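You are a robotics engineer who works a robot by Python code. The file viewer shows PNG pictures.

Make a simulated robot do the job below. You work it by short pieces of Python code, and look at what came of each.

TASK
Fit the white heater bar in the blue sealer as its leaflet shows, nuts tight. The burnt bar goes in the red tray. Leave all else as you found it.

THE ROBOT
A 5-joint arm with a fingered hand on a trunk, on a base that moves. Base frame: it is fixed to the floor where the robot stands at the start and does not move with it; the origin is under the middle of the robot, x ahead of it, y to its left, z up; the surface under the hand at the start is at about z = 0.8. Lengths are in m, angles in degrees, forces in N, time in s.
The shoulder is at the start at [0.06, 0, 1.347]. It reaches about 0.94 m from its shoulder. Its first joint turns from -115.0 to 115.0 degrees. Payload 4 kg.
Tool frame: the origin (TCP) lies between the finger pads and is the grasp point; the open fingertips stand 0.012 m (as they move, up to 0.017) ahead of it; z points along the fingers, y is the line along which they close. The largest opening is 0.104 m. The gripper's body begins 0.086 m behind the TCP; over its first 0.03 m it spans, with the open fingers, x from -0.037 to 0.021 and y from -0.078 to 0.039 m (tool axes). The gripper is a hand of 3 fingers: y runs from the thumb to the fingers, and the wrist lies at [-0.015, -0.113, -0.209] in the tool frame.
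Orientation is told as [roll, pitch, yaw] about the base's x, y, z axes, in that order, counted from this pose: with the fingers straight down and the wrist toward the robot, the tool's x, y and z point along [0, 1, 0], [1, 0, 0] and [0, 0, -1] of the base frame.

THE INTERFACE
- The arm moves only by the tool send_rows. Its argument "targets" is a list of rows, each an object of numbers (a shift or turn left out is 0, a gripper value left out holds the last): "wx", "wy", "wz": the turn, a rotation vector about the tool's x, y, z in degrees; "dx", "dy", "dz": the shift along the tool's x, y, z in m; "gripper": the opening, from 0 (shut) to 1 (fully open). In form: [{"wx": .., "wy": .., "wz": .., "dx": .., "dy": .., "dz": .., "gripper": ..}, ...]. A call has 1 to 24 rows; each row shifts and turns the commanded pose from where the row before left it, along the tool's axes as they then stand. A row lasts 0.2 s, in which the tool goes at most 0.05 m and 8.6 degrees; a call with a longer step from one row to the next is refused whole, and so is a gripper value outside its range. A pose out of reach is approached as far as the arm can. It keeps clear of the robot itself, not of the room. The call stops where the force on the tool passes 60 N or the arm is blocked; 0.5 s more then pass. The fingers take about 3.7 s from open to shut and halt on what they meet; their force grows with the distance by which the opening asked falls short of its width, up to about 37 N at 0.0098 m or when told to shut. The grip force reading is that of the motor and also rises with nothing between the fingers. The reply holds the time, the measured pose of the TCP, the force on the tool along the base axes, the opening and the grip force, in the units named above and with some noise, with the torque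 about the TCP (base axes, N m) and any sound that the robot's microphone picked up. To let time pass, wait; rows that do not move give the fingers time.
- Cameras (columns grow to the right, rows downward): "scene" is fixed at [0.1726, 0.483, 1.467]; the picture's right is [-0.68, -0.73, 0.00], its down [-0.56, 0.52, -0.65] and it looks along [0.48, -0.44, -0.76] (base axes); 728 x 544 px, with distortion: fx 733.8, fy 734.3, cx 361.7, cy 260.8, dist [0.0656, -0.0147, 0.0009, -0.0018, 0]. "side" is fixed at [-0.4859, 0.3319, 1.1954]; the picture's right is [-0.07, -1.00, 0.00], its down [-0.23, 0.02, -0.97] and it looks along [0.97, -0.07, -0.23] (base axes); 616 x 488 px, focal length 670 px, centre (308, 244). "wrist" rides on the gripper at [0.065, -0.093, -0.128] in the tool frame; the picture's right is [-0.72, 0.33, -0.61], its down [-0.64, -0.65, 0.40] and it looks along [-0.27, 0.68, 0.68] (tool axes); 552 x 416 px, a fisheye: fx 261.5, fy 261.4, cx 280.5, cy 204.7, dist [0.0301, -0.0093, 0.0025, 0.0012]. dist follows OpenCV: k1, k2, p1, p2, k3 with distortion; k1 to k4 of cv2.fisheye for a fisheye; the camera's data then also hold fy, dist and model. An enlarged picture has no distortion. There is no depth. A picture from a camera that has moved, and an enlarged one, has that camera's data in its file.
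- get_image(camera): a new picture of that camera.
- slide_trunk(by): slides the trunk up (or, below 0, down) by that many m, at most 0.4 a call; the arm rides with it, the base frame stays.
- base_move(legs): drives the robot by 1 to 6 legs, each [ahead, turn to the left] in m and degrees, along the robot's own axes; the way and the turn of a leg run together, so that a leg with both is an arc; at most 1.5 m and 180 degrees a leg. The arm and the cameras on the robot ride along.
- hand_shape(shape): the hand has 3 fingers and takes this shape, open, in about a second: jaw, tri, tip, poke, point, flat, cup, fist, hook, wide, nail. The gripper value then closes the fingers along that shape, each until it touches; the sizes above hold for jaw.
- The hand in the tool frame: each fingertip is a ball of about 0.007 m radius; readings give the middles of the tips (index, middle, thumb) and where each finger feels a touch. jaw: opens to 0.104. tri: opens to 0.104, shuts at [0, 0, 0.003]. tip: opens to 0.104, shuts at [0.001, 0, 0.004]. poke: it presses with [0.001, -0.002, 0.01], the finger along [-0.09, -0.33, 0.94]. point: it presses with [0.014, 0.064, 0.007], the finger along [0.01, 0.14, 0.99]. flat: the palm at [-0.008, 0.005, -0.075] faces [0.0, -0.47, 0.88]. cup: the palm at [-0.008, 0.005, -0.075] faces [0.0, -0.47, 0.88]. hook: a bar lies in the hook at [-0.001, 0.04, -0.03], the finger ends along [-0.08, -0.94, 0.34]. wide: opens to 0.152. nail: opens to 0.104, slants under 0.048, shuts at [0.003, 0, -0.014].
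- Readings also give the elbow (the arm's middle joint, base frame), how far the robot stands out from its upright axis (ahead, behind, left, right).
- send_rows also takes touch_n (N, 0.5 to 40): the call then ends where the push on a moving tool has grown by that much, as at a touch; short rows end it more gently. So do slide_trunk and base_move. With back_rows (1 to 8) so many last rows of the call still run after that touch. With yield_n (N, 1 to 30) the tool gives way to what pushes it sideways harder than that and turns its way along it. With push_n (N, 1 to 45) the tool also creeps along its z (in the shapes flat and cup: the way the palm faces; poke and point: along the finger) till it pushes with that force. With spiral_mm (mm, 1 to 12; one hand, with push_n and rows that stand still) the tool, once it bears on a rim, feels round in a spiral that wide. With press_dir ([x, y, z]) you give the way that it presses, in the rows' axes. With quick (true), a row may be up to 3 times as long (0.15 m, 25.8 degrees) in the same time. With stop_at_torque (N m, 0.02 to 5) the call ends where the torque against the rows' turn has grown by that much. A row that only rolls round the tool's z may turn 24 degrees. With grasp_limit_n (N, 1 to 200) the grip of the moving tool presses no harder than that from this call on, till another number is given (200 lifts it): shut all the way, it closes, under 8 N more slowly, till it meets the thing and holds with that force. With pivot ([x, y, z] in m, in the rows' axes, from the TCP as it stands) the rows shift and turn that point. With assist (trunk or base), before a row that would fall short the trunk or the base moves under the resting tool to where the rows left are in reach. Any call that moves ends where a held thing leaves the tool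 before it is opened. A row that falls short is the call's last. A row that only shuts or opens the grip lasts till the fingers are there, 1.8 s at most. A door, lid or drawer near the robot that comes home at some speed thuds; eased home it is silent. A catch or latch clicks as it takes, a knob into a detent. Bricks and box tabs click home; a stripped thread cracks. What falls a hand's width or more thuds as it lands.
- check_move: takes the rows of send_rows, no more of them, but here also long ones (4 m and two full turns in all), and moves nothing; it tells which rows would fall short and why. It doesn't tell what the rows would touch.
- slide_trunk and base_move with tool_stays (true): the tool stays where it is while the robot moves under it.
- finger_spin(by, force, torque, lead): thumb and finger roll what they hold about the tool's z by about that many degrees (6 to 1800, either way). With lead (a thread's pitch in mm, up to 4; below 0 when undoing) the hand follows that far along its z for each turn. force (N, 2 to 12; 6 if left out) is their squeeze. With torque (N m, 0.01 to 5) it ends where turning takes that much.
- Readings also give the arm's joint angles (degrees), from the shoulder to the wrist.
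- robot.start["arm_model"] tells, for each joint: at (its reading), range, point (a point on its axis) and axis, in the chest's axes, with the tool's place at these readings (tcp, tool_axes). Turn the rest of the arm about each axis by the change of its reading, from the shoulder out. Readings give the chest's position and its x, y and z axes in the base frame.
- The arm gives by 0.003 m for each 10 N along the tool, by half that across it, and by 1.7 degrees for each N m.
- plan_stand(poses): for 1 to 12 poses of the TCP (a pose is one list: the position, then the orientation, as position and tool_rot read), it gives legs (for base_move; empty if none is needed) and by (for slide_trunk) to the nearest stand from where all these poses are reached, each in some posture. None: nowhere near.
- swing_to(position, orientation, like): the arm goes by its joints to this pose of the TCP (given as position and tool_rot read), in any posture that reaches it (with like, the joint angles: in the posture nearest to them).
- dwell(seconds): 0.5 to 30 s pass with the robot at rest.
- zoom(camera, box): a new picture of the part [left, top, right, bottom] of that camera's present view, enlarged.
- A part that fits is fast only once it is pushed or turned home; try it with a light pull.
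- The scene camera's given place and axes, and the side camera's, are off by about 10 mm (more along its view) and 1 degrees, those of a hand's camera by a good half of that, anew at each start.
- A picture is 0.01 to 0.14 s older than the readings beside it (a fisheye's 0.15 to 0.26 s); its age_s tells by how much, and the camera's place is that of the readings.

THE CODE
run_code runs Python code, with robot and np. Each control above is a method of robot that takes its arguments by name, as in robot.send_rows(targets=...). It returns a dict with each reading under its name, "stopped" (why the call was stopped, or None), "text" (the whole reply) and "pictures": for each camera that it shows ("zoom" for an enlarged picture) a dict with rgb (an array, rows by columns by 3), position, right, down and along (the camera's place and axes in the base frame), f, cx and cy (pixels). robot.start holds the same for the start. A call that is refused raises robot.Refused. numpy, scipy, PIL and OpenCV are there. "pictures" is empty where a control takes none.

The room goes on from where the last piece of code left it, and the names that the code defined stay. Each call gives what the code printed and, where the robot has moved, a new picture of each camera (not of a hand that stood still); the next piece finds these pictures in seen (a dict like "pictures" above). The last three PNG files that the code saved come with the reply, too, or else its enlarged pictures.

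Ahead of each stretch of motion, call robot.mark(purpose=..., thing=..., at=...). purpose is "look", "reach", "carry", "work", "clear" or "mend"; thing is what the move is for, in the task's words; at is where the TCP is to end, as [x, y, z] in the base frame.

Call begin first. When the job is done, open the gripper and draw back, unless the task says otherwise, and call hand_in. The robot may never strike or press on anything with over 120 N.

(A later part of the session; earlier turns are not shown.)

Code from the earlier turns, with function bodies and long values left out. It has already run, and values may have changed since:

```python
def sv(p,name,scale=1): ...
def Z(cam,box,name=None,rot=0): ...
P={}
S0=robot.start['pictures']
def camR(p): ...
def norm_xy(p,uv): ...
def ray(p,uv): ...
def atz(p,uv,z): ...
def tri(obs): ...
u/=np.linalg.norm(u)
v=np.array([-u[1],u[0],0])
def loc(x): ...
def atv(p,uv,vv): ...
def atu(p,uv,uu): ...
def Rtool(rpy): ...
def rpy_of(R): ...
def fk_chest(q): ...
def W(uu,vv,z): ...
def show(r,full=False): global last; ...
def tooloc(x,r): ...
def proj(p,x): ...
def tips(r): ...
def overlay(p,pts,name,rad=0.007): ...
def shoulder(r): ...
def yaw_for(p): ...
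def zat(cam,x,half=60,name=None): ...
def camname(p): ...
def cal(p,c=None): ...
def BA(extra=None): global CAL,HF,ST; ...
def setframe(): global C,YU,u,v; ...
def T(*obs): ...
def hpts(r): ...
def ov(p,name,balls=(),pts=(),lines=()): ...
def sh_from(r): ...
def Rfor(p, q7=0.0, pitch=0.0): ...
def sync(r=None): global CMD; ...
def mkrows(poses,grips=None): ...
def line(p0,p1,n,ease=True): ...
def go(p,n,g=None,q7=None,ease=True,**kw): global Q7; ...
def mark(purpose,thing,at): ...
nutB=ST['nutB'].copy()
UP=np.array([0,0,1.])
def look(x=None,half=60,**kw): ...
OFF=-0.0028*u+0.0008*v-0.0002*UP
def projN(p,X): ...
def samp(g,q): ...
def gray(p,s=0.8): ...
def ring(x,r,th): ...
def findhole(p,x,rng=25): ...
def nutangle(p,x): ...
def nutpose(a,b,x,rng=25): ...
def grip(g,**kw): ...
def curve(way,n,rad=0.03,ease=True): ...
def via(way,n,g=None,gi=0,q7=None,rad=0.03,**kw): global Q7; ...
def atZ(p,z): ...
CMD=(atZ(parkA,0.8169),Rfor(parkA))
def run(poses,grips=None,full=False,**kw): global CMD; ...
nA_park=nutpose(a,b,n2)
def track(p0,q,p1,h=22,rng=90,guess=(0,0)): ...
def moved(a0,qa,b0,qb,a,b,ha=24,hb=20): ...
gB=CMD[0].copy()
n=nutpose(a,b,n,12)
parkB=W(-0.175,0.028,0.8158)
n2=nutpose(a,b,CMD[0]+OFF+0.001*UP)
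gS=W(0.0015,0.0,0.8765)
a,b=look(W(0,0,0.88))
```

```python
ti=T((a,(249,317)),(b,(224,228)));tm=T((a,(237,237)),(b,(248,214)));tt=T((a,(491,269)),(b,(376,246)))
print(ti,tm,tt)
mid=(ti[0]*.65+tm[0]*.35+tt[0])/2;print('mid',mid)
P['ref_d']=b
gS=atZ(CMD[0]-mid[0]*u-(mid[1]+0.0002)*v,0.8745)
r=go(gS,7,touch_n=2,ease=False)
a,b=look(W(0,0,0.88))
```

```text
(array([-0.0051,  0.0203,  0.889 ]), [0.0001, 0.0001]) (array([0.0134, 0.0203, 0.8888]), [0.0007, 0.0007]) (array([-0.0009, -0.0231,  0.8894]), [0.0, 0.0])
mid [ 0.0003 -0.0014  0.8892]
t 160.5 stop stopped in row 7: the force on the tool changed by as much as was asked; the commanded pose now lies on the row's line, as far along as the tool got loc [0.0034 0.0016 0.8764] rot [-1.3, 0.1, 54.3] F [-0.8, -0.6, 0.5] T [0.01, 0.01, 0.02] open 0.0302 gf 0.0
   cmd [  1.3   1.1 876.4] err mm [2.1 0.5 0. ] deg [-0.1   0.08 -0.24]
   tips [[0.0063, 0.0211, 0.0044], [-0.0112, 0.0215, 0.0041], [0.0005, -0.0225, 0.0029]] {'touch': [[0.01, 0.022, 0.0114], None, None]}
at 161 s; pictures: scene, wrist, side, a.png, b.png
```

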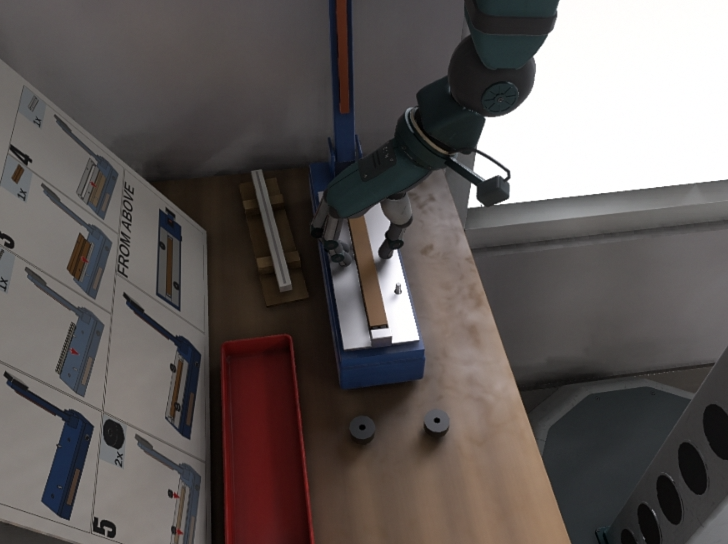

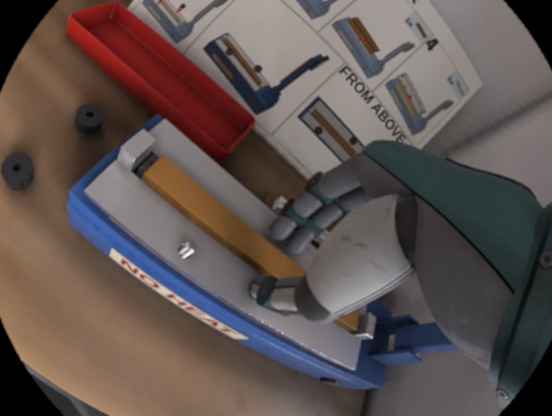

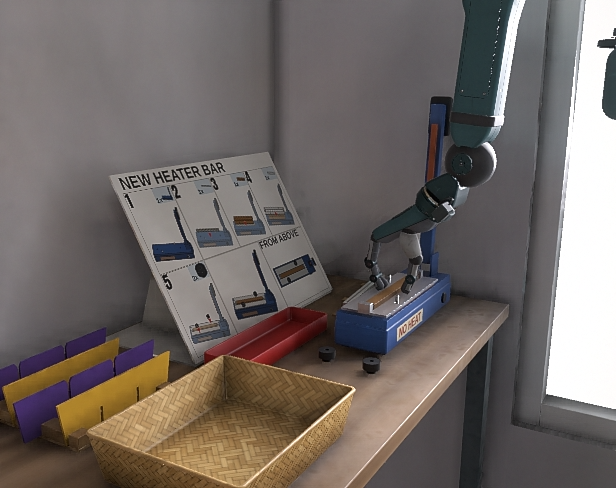

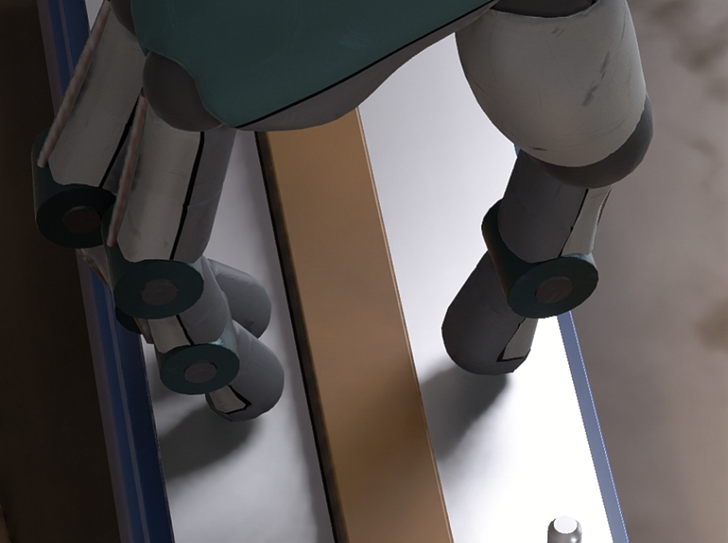

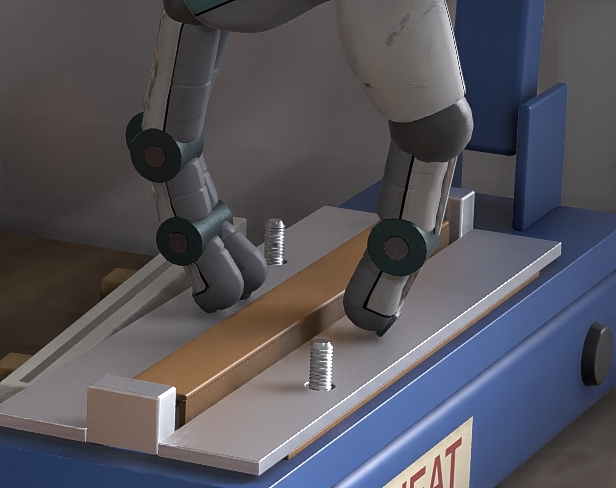

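```python
P['pre_s']=a;P['pre_d']=b
r=go(CMD[0]-0.0005*UP,1,g=0.0,grasp_limit_n=14)
if r['grasp_force']<8: r=grip(0.0)
a,b=look(W(0,0,0.88));Z('wrist',[230,200,340,310],'c.png')
```

```text
t 162.2 stop None loc [0.0019 0.0031 0.8785] rot [-1.1, -0.1, 54.3] F [-0.5, 1.3, 9.7] T [-0.03, 0.02, 0.01] open 0.0131 gf 10.2
   cmd [  1.3   1.1 875.9] err mm [0.6 2.1 2.6] deg [ 0.1  -0.12 -0.24]
   tips [[0.0048, 0.0063, 0.0016], [-0.0109, 0.011, 0.0031], [-0.0004, -0.0107, 0.0015]] {'touch': [[0.0059, 0.007, 0.0079], [-0.0123, 0.0085, 0.0083], [-0.0024, -0.0096, 0.0093]]}
at 162 s; pictures: scene, wrist, side, a.png, b.png, c.png
```

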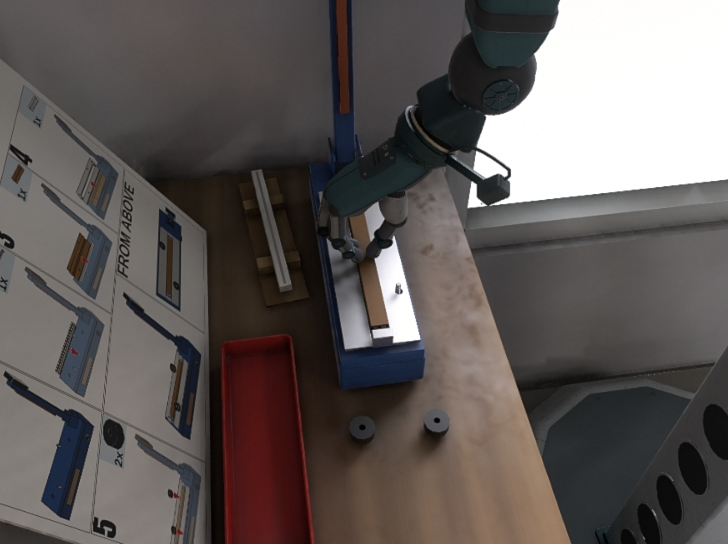

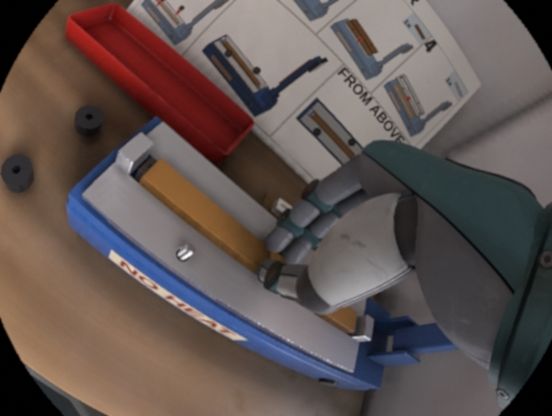

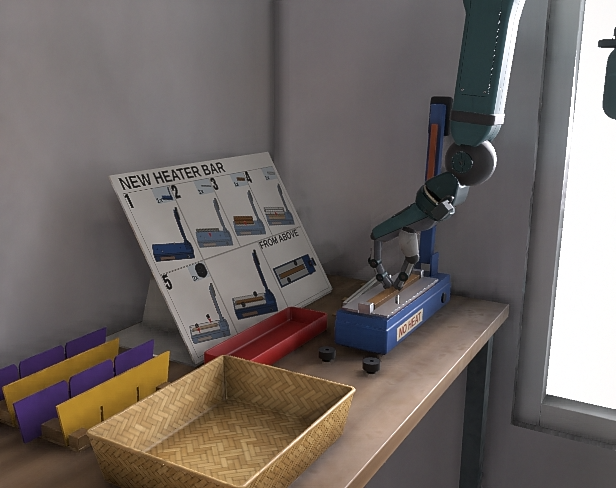

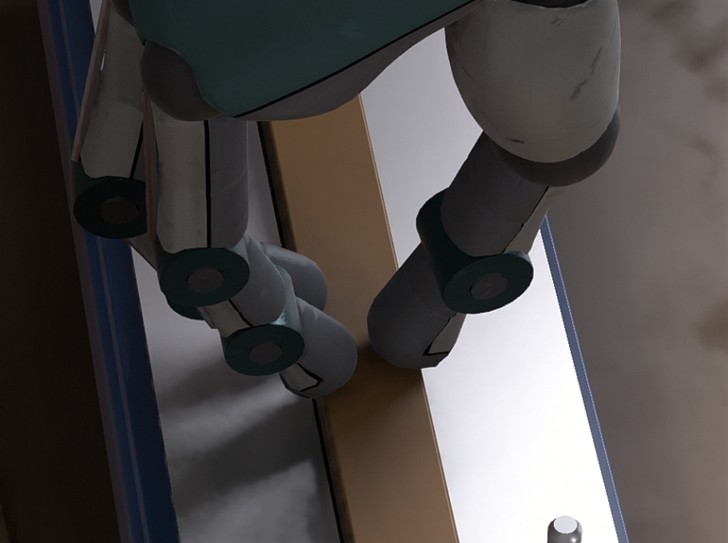

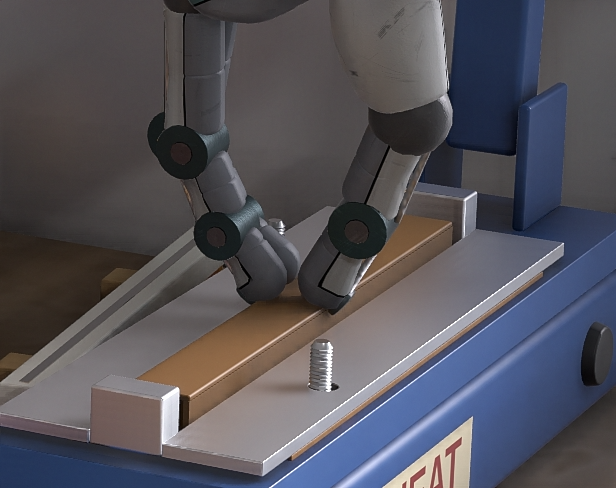

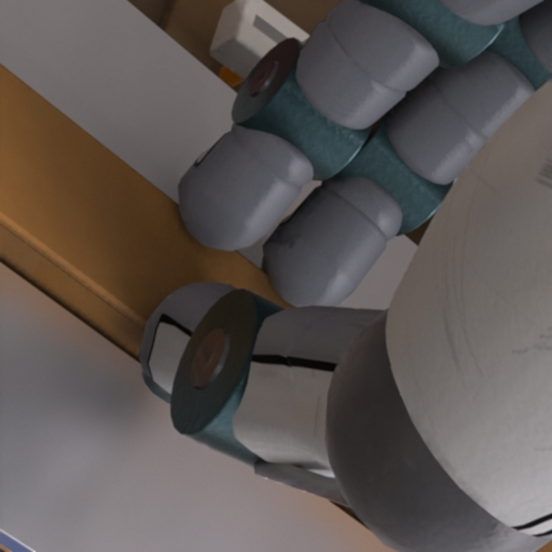

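```python
gF=atZ(CMD[0]-0.0008*v,0.8685)
mark('mend','frame',gF)
r=go(atZ(gF,0.880),2,g=0.84,ease=False)
r=grip(0.84)
a,b=look(W(0,0,0.875),70)
P['base']=Z('scene',[510,350,728,544],'c.png')
```

```text
t 163.1 stop None loc [ 0.0024 -0.0006  0.8785] rot [-1.2, 0.1, 54.3] F [0.2, 0.0, 0.6] T [0.01, -0.02, 0.03] open 0.0854 gf 0.0
   cmd [  1.3   0.3 880. ] err mm [ 1.2 -0.9 -1.5] deg [ 0.    0.08 -0.23]
   tips [[0.0051, 0.05, 0.0038], [-0.0106, 0.05, 0.0042], [-0.0003, -0.0504, 0.0026]] {}
t 163.5 stop None loc [ 0.0025 -0.0004  0.8787] rot [-1.2, 0.1, 54.3] F [0.2, 0.1, -1.0] T [0.0, 0.01, 0.0] open 0.086 gf 0.1
   cmd [  1.3   0.3 880. ] err mm [ 1.2 -0.7 -1.3] deg [ 0.    0.08 -0.23]
   tips [[0.006, 0.051, 0.004], [-0.0108, 0.0509, 0.0041], [0.0002, -0.0524, 0.0035]] {'mean force': [-0.45, 0.19, -0.01]}
at 164 s; pictures: scene, wrist, side, a.png, b.png, c.png
```

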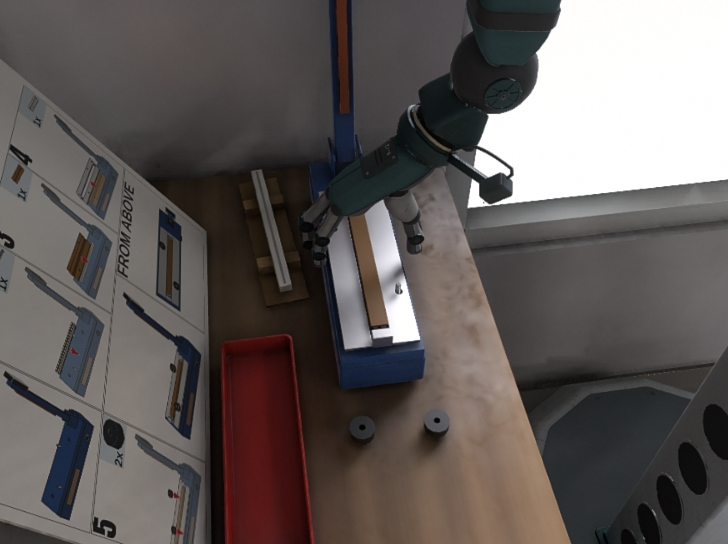

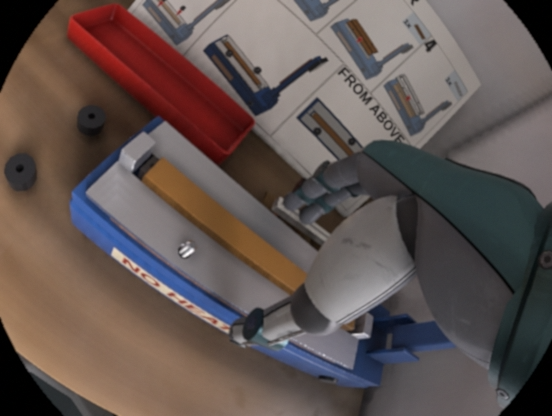

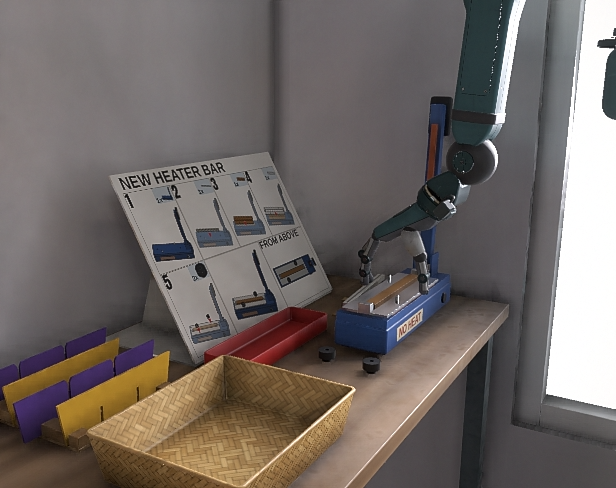

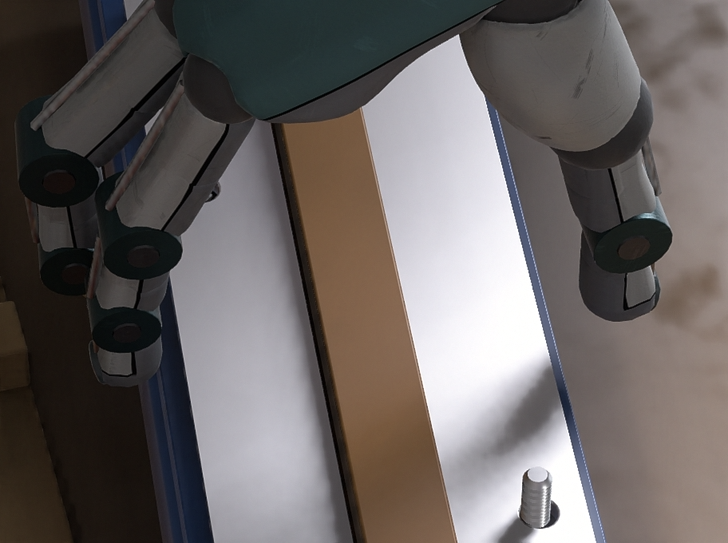

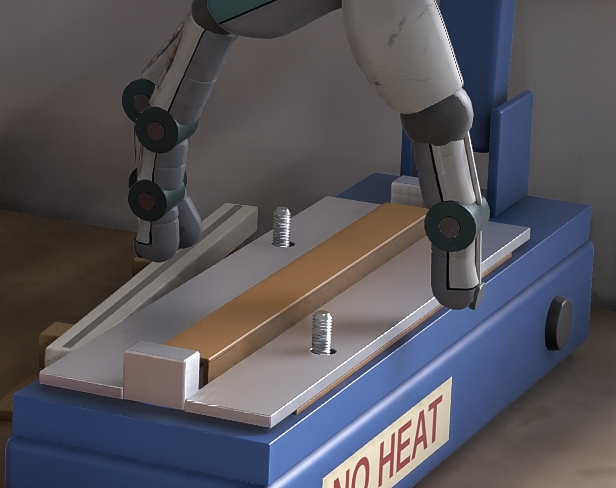

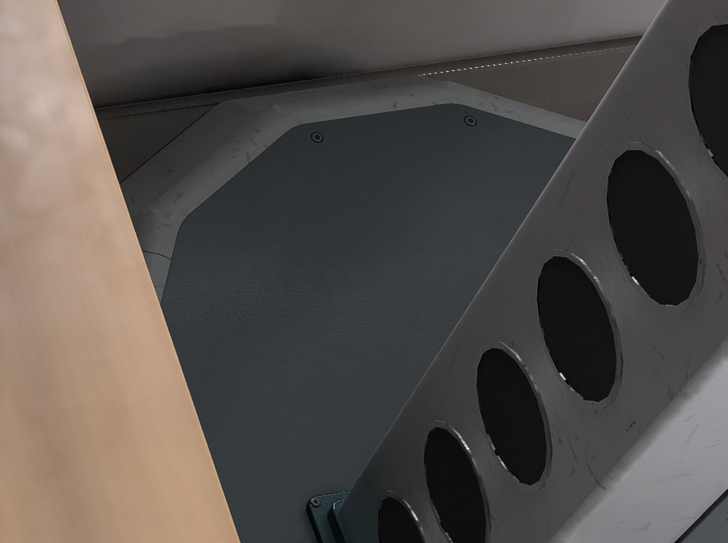

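```python
P['fo_s']=a;P['fo_d']=b
ti=T((a,(127,352)),(b,(158,240)));tt=T((a,(617,285)),(b,(454,286)));print(ti,tt)
print('frame nR',loc(atz(cal(b),(271,415),0.8638)),'deck',T(('s2',(606,485)),('d2',(332,400))),T(('s2',(157,541)),('d2',(29,340))))
for h in (0.12,0.16,0.2,0.24):
    print(h,[np.round(loc(atz(cal('base'),q,h))[:2]-[-0.073,-0.509],3) for q in [(317,137),(471,121),(297,125),(452,102),(182,220),(220,103),(450,80),(120,183)]])
P['bk']=Z('side',[180,340,370,488],'a.png')
bw=P['wr2full']
print('basket corner',T((S0['side'],(353,388.5)),(S0['wrist'],(156,230))),T((S0['side'],(224,357)),(S0['wrist'],(174,124)),(bw,(39,141))))
print(robot.plan_stand(poses=[list(W(0,0,.868))+[0,0,56.1-6],list(W(-0.397,-0.038,.868))+[0,0,56.1+37]])['text'])
```

```text
(array([-0.0047,  0.0488,  0.876 ]), [0.0001, 0.0001]) (array([-0.0026, -0.0531,  0.8764]), [0.0003, 0.0003])
frame nR [-0.1108 -0.0376  0.8638] deck (array([-0.1206, -0.0415,  0.8585]), [0.0002, 0.0002]) (array([-0.1209,  0.041 ,  0.8593]), [0.0001, 0.0001])
0.12 [array([ 0.265, -0.012]), array([ 0.26, -0.13]), array([ 0.277, -0.001]), array([ 0.278, -0.123]), array([0.214, 0.108]), array([0.303, 0.049]), array([ 0.296, -0.129]), array([0.25 , 0.143])]
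0.16 [array([0.244, 0.006]), array([ 0.239, -0.109]), array([0.255, 0.017]), array([ 0.256, -0.101]), array([0.195, 0.122]), array([0.281, 0.065]), array([ 0.274, -0.107]), array([0.229, 0.156])]
0.2 [array([0.222, 0.024]), array([ 0.218, -0.087]), array([0.234, 0.034]), array([ 0.235, -0.08 ]), array([0.175, 0.137]), array([0.259, 0.081]), array([ 0.252, -0.086]), array([0.209, 0.17 ])]
0.24 [array([0.201, 0.042]), array([ 0.197, -0.066]), array([0.212, 0.052]), array([ 0.213, -0.059]), array([0.156, 0.151]), array([0.237, 0.098]), array([ 0.23 , -0.064]), array([0.188, 0.183])]
basket corner (array([-0.3425, -0.0955,  0.8564]), [0.001, 0.001]) (array([-0.3479,  0.0847,  0.8586]), [0.0004, 0.0027, 0.0029])
legs: None
by: None
at 164 s; pictures: scene, wrist, side, a.png
```

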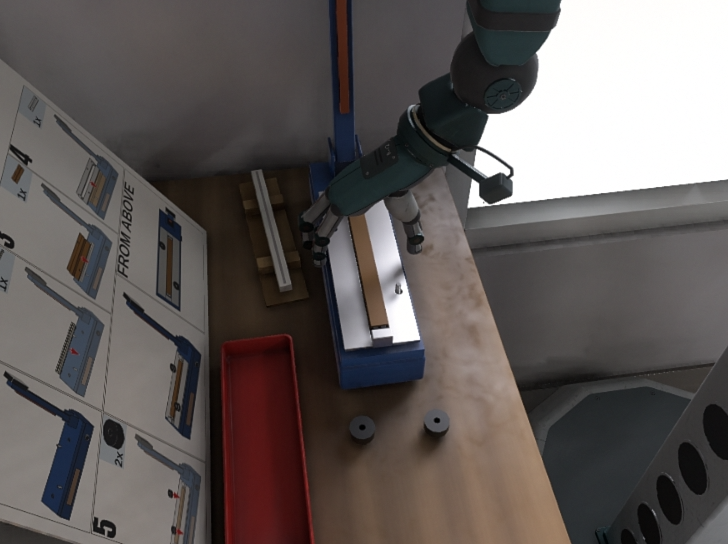

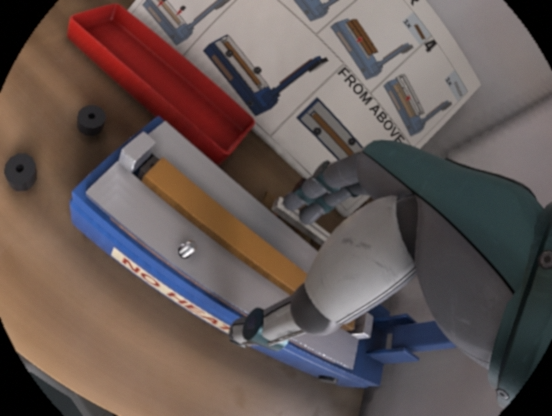

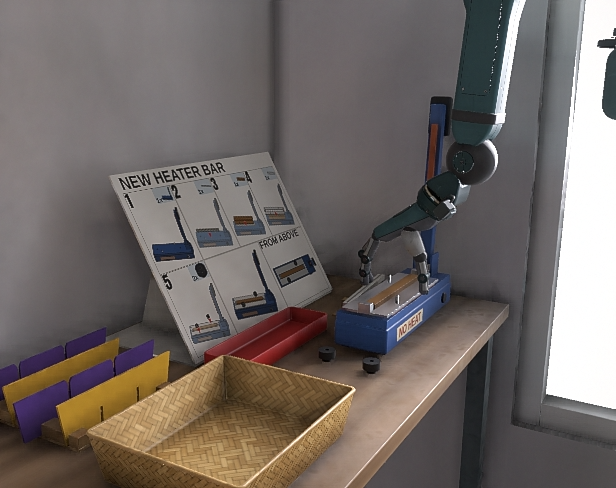

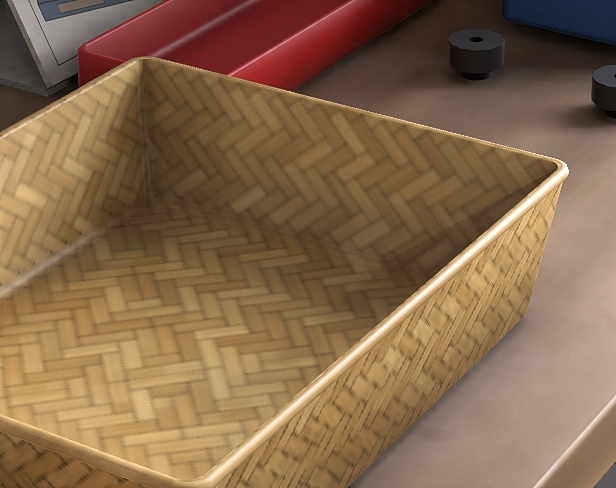

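```python
def yaw_at(p,cu,cv,hd):
    s=W(cu,cv,0)[:2]+0.06*np.array([np.cos(np.radians(hd)),np.sin(np.radians(hd))]);d=p[:2]-s
    return np.degrees(np.arctan2(d[1],d[0])-np.arcsin(0.0152/np.linalg.norm(d)))
for cu,cv,hd in [(-0.073,-0.509,-33.4+30),(-0.073,-0.509,-33.4+15),(0.002,-0.509,-33.4),(0.077,-0.509,-33.4)]:
    ps=[W(0,0,.868),W(-0.397,-0.038,.868) if hd>-30 else W(0,-0.15,.868),W(0.1,0.1,0.85)]
    print(cu,hd,robot.plan_stand(poses=[list(p)+[0,0,yaw_at(p,cu,cv,hd)] for p in ps])['text'].replace('\n',' '))
Z('wrist',[0,300,150,416],'a.png')
```

```text
-0.073 -3.3999999999999986 legs: [[0.0, 30.0]] by: 0.0
-0.073 -18.4 legs: [[0.0, 30.0]] by: 0.0
0.002 -33.4 legs: None by: None
0.077 -33.4 legs: None by: None
at 164 s; pictures: scene, wrist, side, a.png
```

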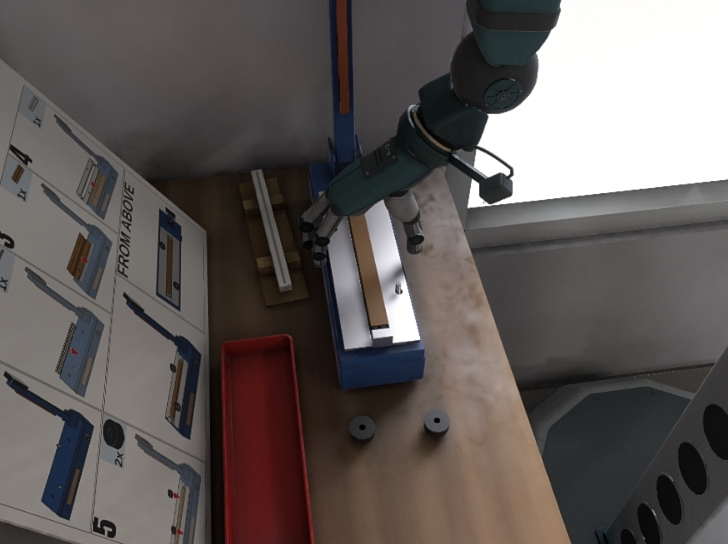

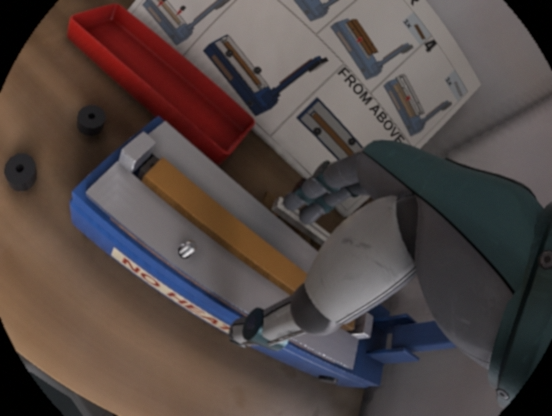

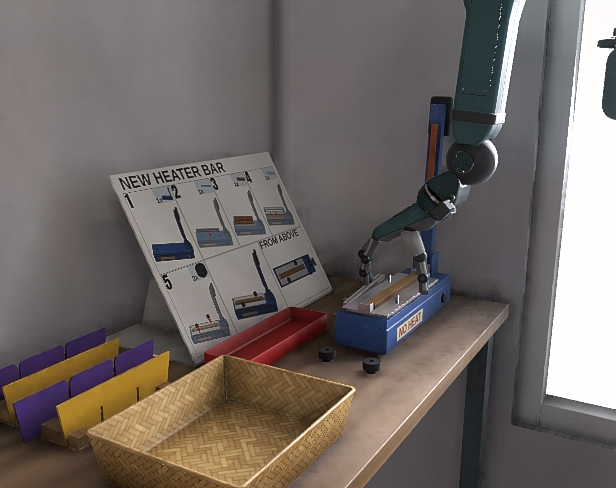

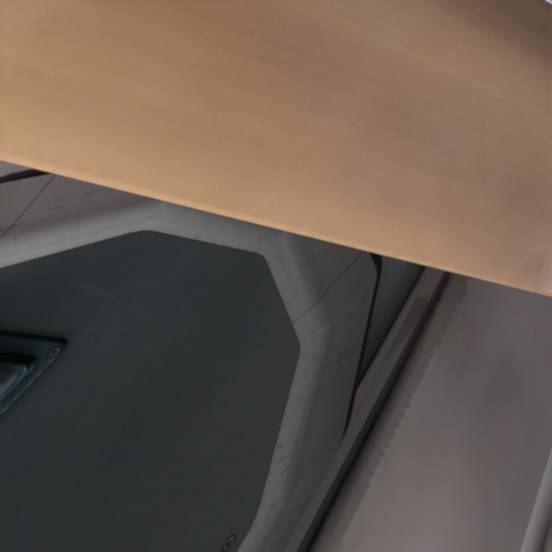

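```python
pw=Z('wrist',[0,300,150,416])
for h in (0.03,0.08,0.13,0.26):
    print(h,[np.round(loc(atz(pw,q,h))[:2]-[-0.073,-0.509],3) for q in [(380,258),(350,430),(300,550),(300,345),(262,255),(145,231),(262,495)]])
print('floor/skirt',[np.round(loc(atz(pw,q,0))[:2]-[-0.073,-0.509],3) for q in [(422,268),(370,360)]],[np.round(loc(atz(pw,q,0.1))[:2]-[-0.073,-0.509],3) for q in [(450,275),(310,550)]])
gF=atZ(CMD[0]+0.0010*v+0.0005*u,0.8685)
mark('reach','frame',gF)
a0,b0=P['fo_s'],P['fo_d']
r=go(gF,4,touch_n=2.5)
a,b=look(W(0,0,0.875),70)
d=moved(a0,(634,247),b0,(449,227),a,b);d2=moved(a0,(126,332),b0,(146,201),a,b);print(ti[0]+d2,tt[0]+d)
```

```text
0.03 [array([0.222, 0.174]), array([0.324, 0.018]), array([ 0.343, -0.068]), array([0.19 , 0.081]), array([0.064, 0.15 ]), array([-0.08 ,  0.148]), array([ 0.259, -0.032])]
0.08 [array([0.211, 0.187]), array([0.308, 0.038]), array([ 0.326, -0.043]), array([0.18 , 0.098]), array([0.061, 0.164]), array([-0.076,  0.162]), array([ 0.246, -0.009])]
0.13 [array([0.2  , 0.199]), array([0.292, 0.059]), array([ 0.309, -0.018]), array([0.171, 0.115]), array([0.058, 0.178]), array([-0.072,  0.176]), array([0.233, 0.014])]
0.26 [array([0.171, 0.232]), array([0.249, 0.112]), array([0.263, 0.047]), array([0.146, 0.16 ]), array([0.05 , 0.214]), array([-0.06 ,  0.212]), array([0.199, 0.074])]
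floor/skirt [array([0.307, 0.168]), array([0.307, 0.067])] [array([0.327, 0.193]), array([ 0.331, -0.033])]
t 164.6 stop None loc [0.0025 0.0021 0.867 ] rot [-1.2, 0.2, 54.3] F [0.6, 0.5, 0.2] T [0.0, -0.01, 0.0] open 0.0861 gf 0.2
   cmd [  1.8   1.3 868.5] err mm [ 0.7  0.8 -1.5] deg [ 0.    0.18 -0.18]
   tips [[0.006, 0.051, 0.004], [-0.0108, 0.0509, 0.0041], [0.0002, -0.0524, 0.0035]] {}
moved mm [  0.44   2.16 -11.71] 0.96 0.94 [0.0001, 0.0001]
moved mm [  0.15   2.16 -11.52] 0.94 0.88 [0.0001, 0.0001]
[-0.0045  0.0509  0.8645] [-0.0021 -0.0509  0.8647]
at 165 s; pictures: scene, wrist, side, a.png, b.png
```

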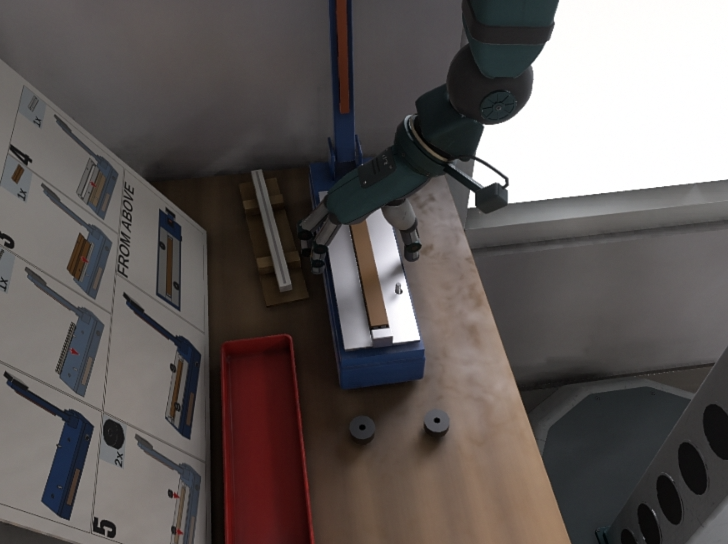

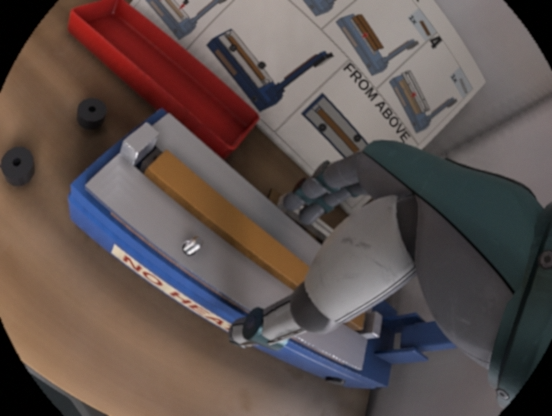

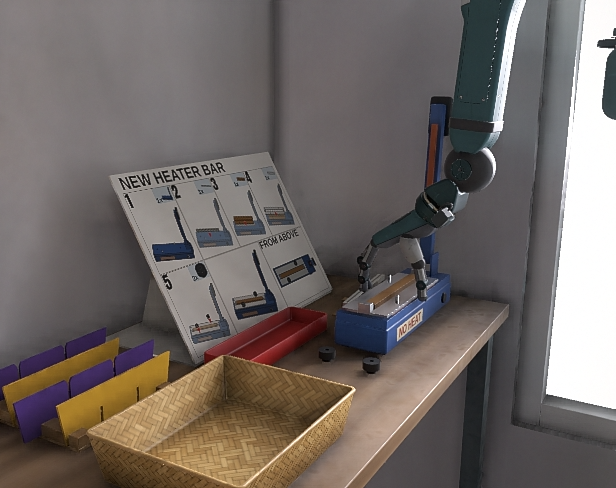

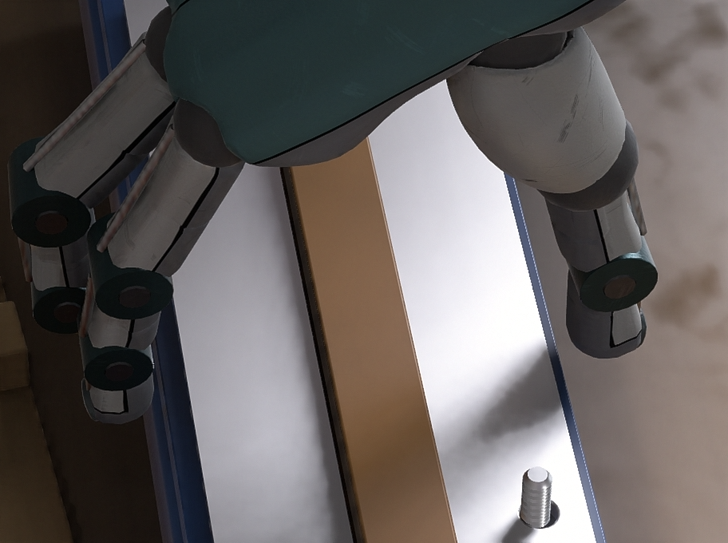

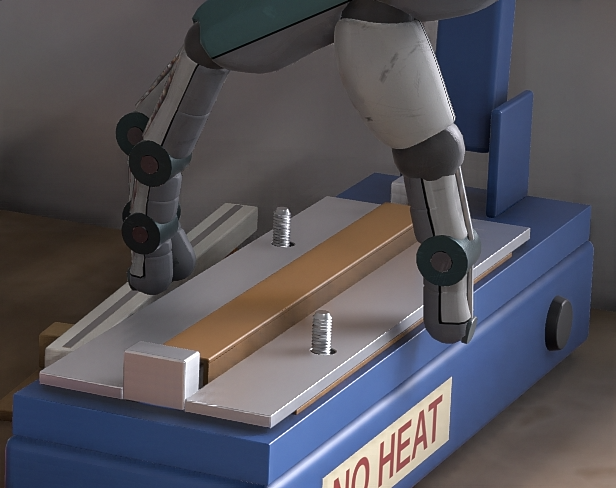

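```python
P['fg_s']=a;P['fg_d']=b
r=grip(0.0,grasp_limit_n=8)
a,b=look(W(0,0,0.875),70);Z('wrist',[200,170,350,360],'c.png')
```

```text
t 166.1 stop None loc [0.0023 0.0028 0.869 ] rot [-1.2, 0.1, 54.3] F [0.7, -0.3, 3.3] T [0.0, -0.02, 0.03] open 0.0694 gf 8.1
   cmd [  1.8   1.3 868.5] err mm [0.5 1.6 0.5] deg [ 0.    0.08 -0.18]
   tips [[0.0062, 0.0419, 0.0049], [-0.0102, 0.0439, 0.0042], [-0.0007, -0.0445, 0.0023]] {'mean force': [0.21, -0.04, 1.11], 'touch': [[0.0057, 0.037, 0.005], [-0.0109, 0.0381, 0.0055], [0.0005, -0.0395, 0.0049]]}
at 166 s; pictures: scene, wrist, side, a.png, b.png, c.png
```

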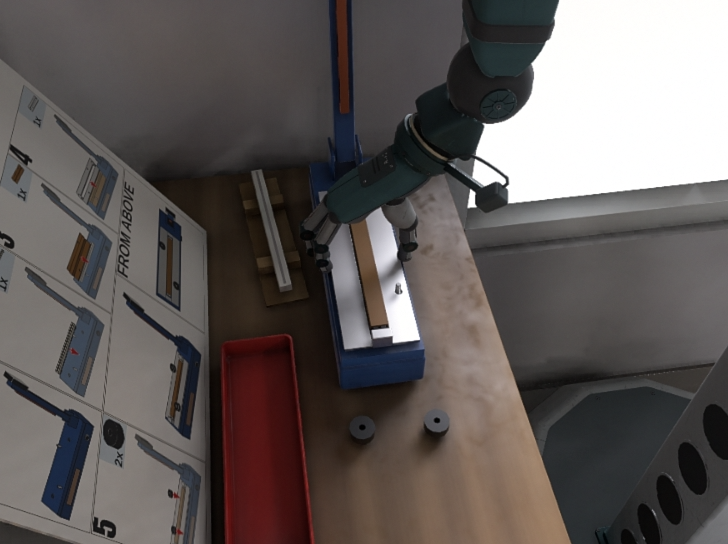

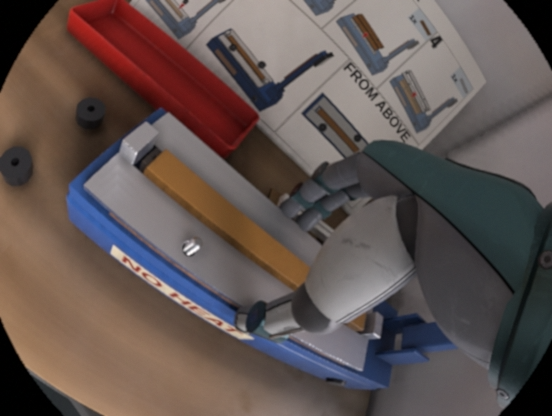

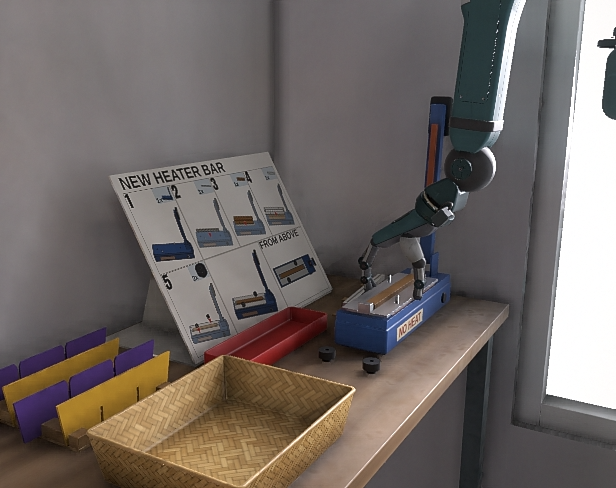

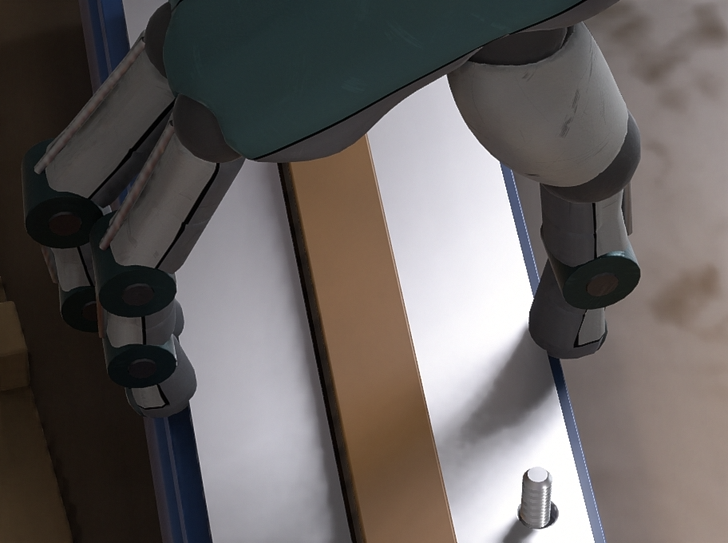

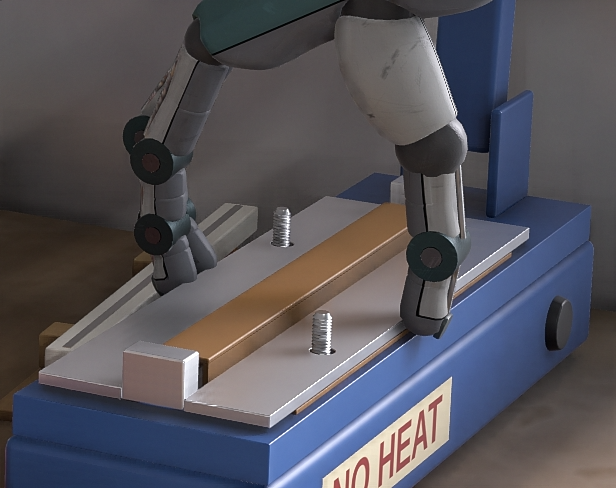

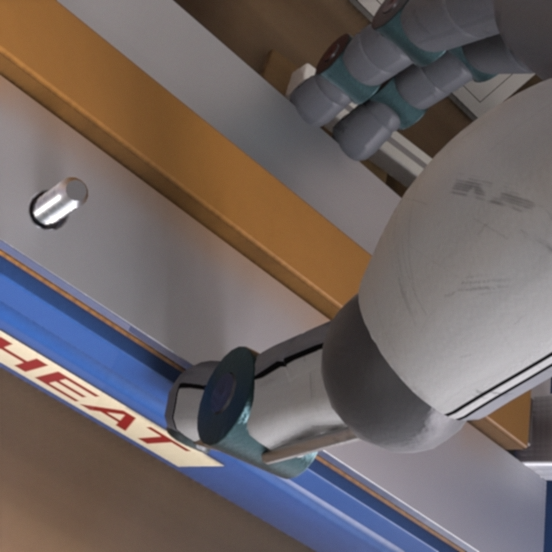

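```python
print(T((a,(162,381)),(b,(175,272))),T((a,(565,322)),(b,(425,313))))
P['fc_s']=a;P['fc_d']=b
parkF=W(-0.399,-0.039,0.866)
mark('carry','frame',parkF)
r=go(gF+0.008*UP+0.0008*v,3,touch_n=9,ease=False)
a,b=look(W(0,0,0.875),70);Z('wrist',[200,170,350,360],'c.png')
```

```text
(array([-0.0052,  0.042 ,  0.8663]), [0.0001, 0.0001]) (array([-0.0011, -0.0431,  0.8652]), [0.0, 0.0])
t 167.2 stop None loc [0.0024 0.0032 0.8761] rot [-1.2, 0.2, 54.3] F [0.6, 1.7, 0.9] T [-0.01, 0.02, -0.02] open 0.0518 gf 8.0
   cmd [  1.8   2.1 876.5] err mm [ 0.7  1.1 -0.4] deg [ 0.    0.18 -0.19]
   tips [[0.0062, 0.0339, 0.004], [-0.0115, 0.0347, 0.0042], [0.0003, -0.032, 0.0026]] {'touch': [[0.0092, 0.0344, 0.0119], None, [0.0046, -0.0342, 0.0115]]}
at 167 s; pictures: scene, wrist, side, a.png, b.png, c.png
```

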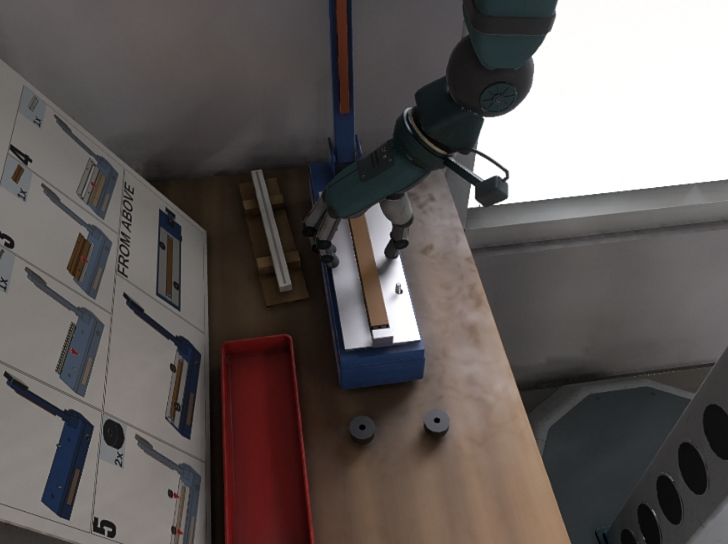

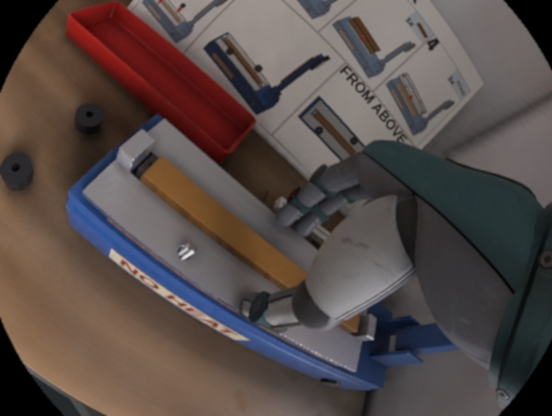

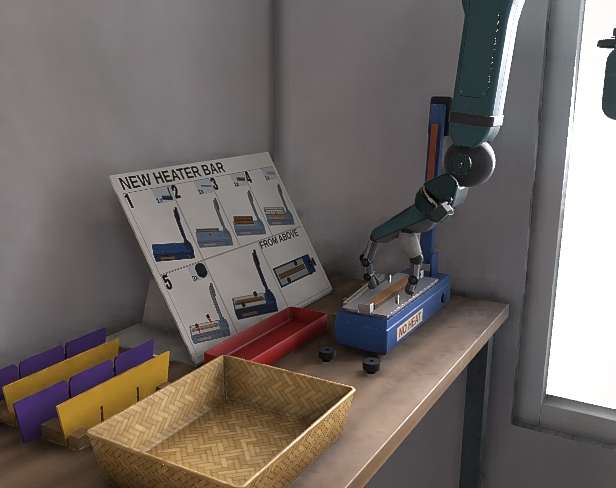

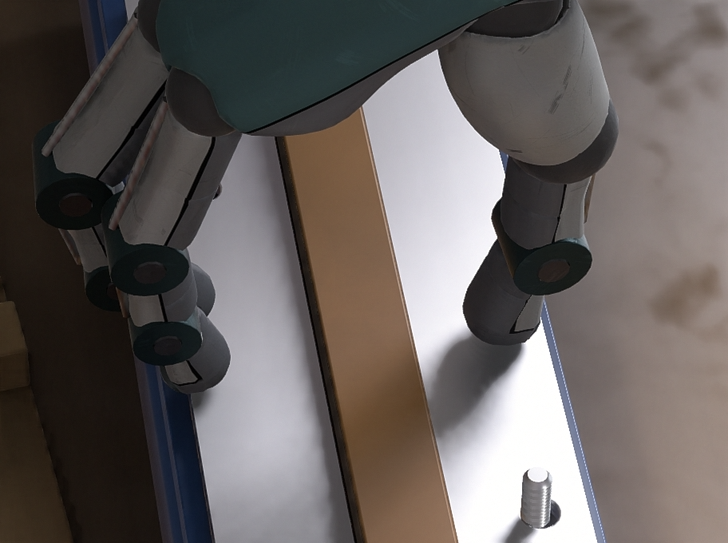

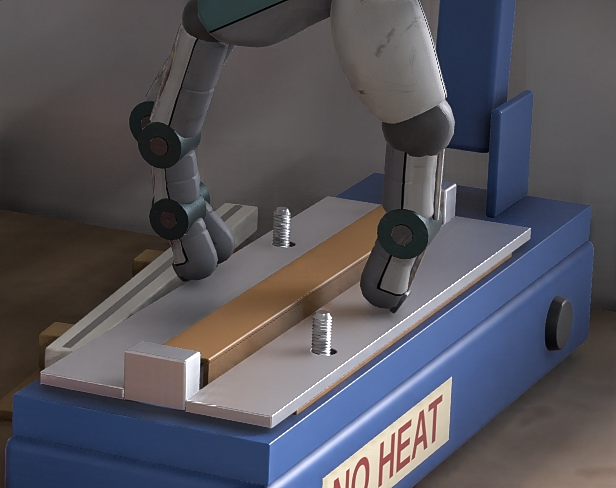

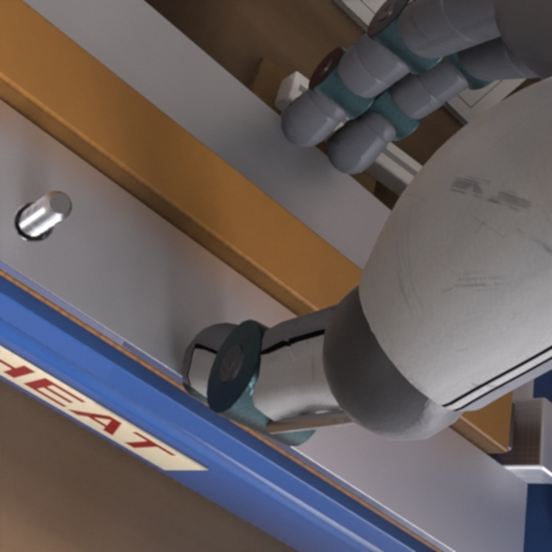

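```python
mark('mend','cover with frame',atZ(gF,0.862))
r=go(atZ(gF,0.896),3,g=0.84)
r=show(robot.hand_shape(shape='nail'))
r=go(atZ(gF,0.886),10,g=0.28)
if abs(r['opening']-0.029)>0.004: r=grip(0.28)
a,b=look(W(0,0,0.885),60);Z('wrist',[220,180,350,310],'c.png')
```

```text
t 168.2 stop None loc [0.0016 0.0013 0.8957] rot [-1.2, 0.1, 54.3] F [-0.5, 0.0, -0.1] T [0.01, 0.0, -0.01] open 0.0879 gf 0.0
   cmd [  1.8   1.3 896. ] err mm [-0.2 -0.  -0.3] deg [ 0.    0.08 -0.18]
   tips [[0.0055, 0.0499, 0.005], [-0.0113, 0.0504, 0.0042], [-0.0004, -0.0512, 0.0031]] {}
t 169.1 stop None loc [0.0016 0.0015 0.8962] rot [-1.2, 0.1, 54.3] F [-0.4, 0.0, -0.3] T [0.01, 0.03, -0.04] open 0.0944 gf 0.0
t 172.9 stop None loc [ 0.0032 -0.0005  0.8851] rot [-1.2, 0.1, 54.3] F [-0.7, 0.0, 0.5] T [0.01, -0.03, -0.04] open 0.0286 gf 0.0
   cmd [  1.8   1.3 886. ] err mm [ 1.5 -1.8 -0.9] deg [ 0.    0.08 -0.18]
   tips [[0.0022, 0.0209, -0.0142], [-0.0089, -0.0031, -0.047], [0.0017, -0.0212, -0.0152]] {}
at 173 s; pictures: scene, wrist, side, a.png, b.png, c.png
```

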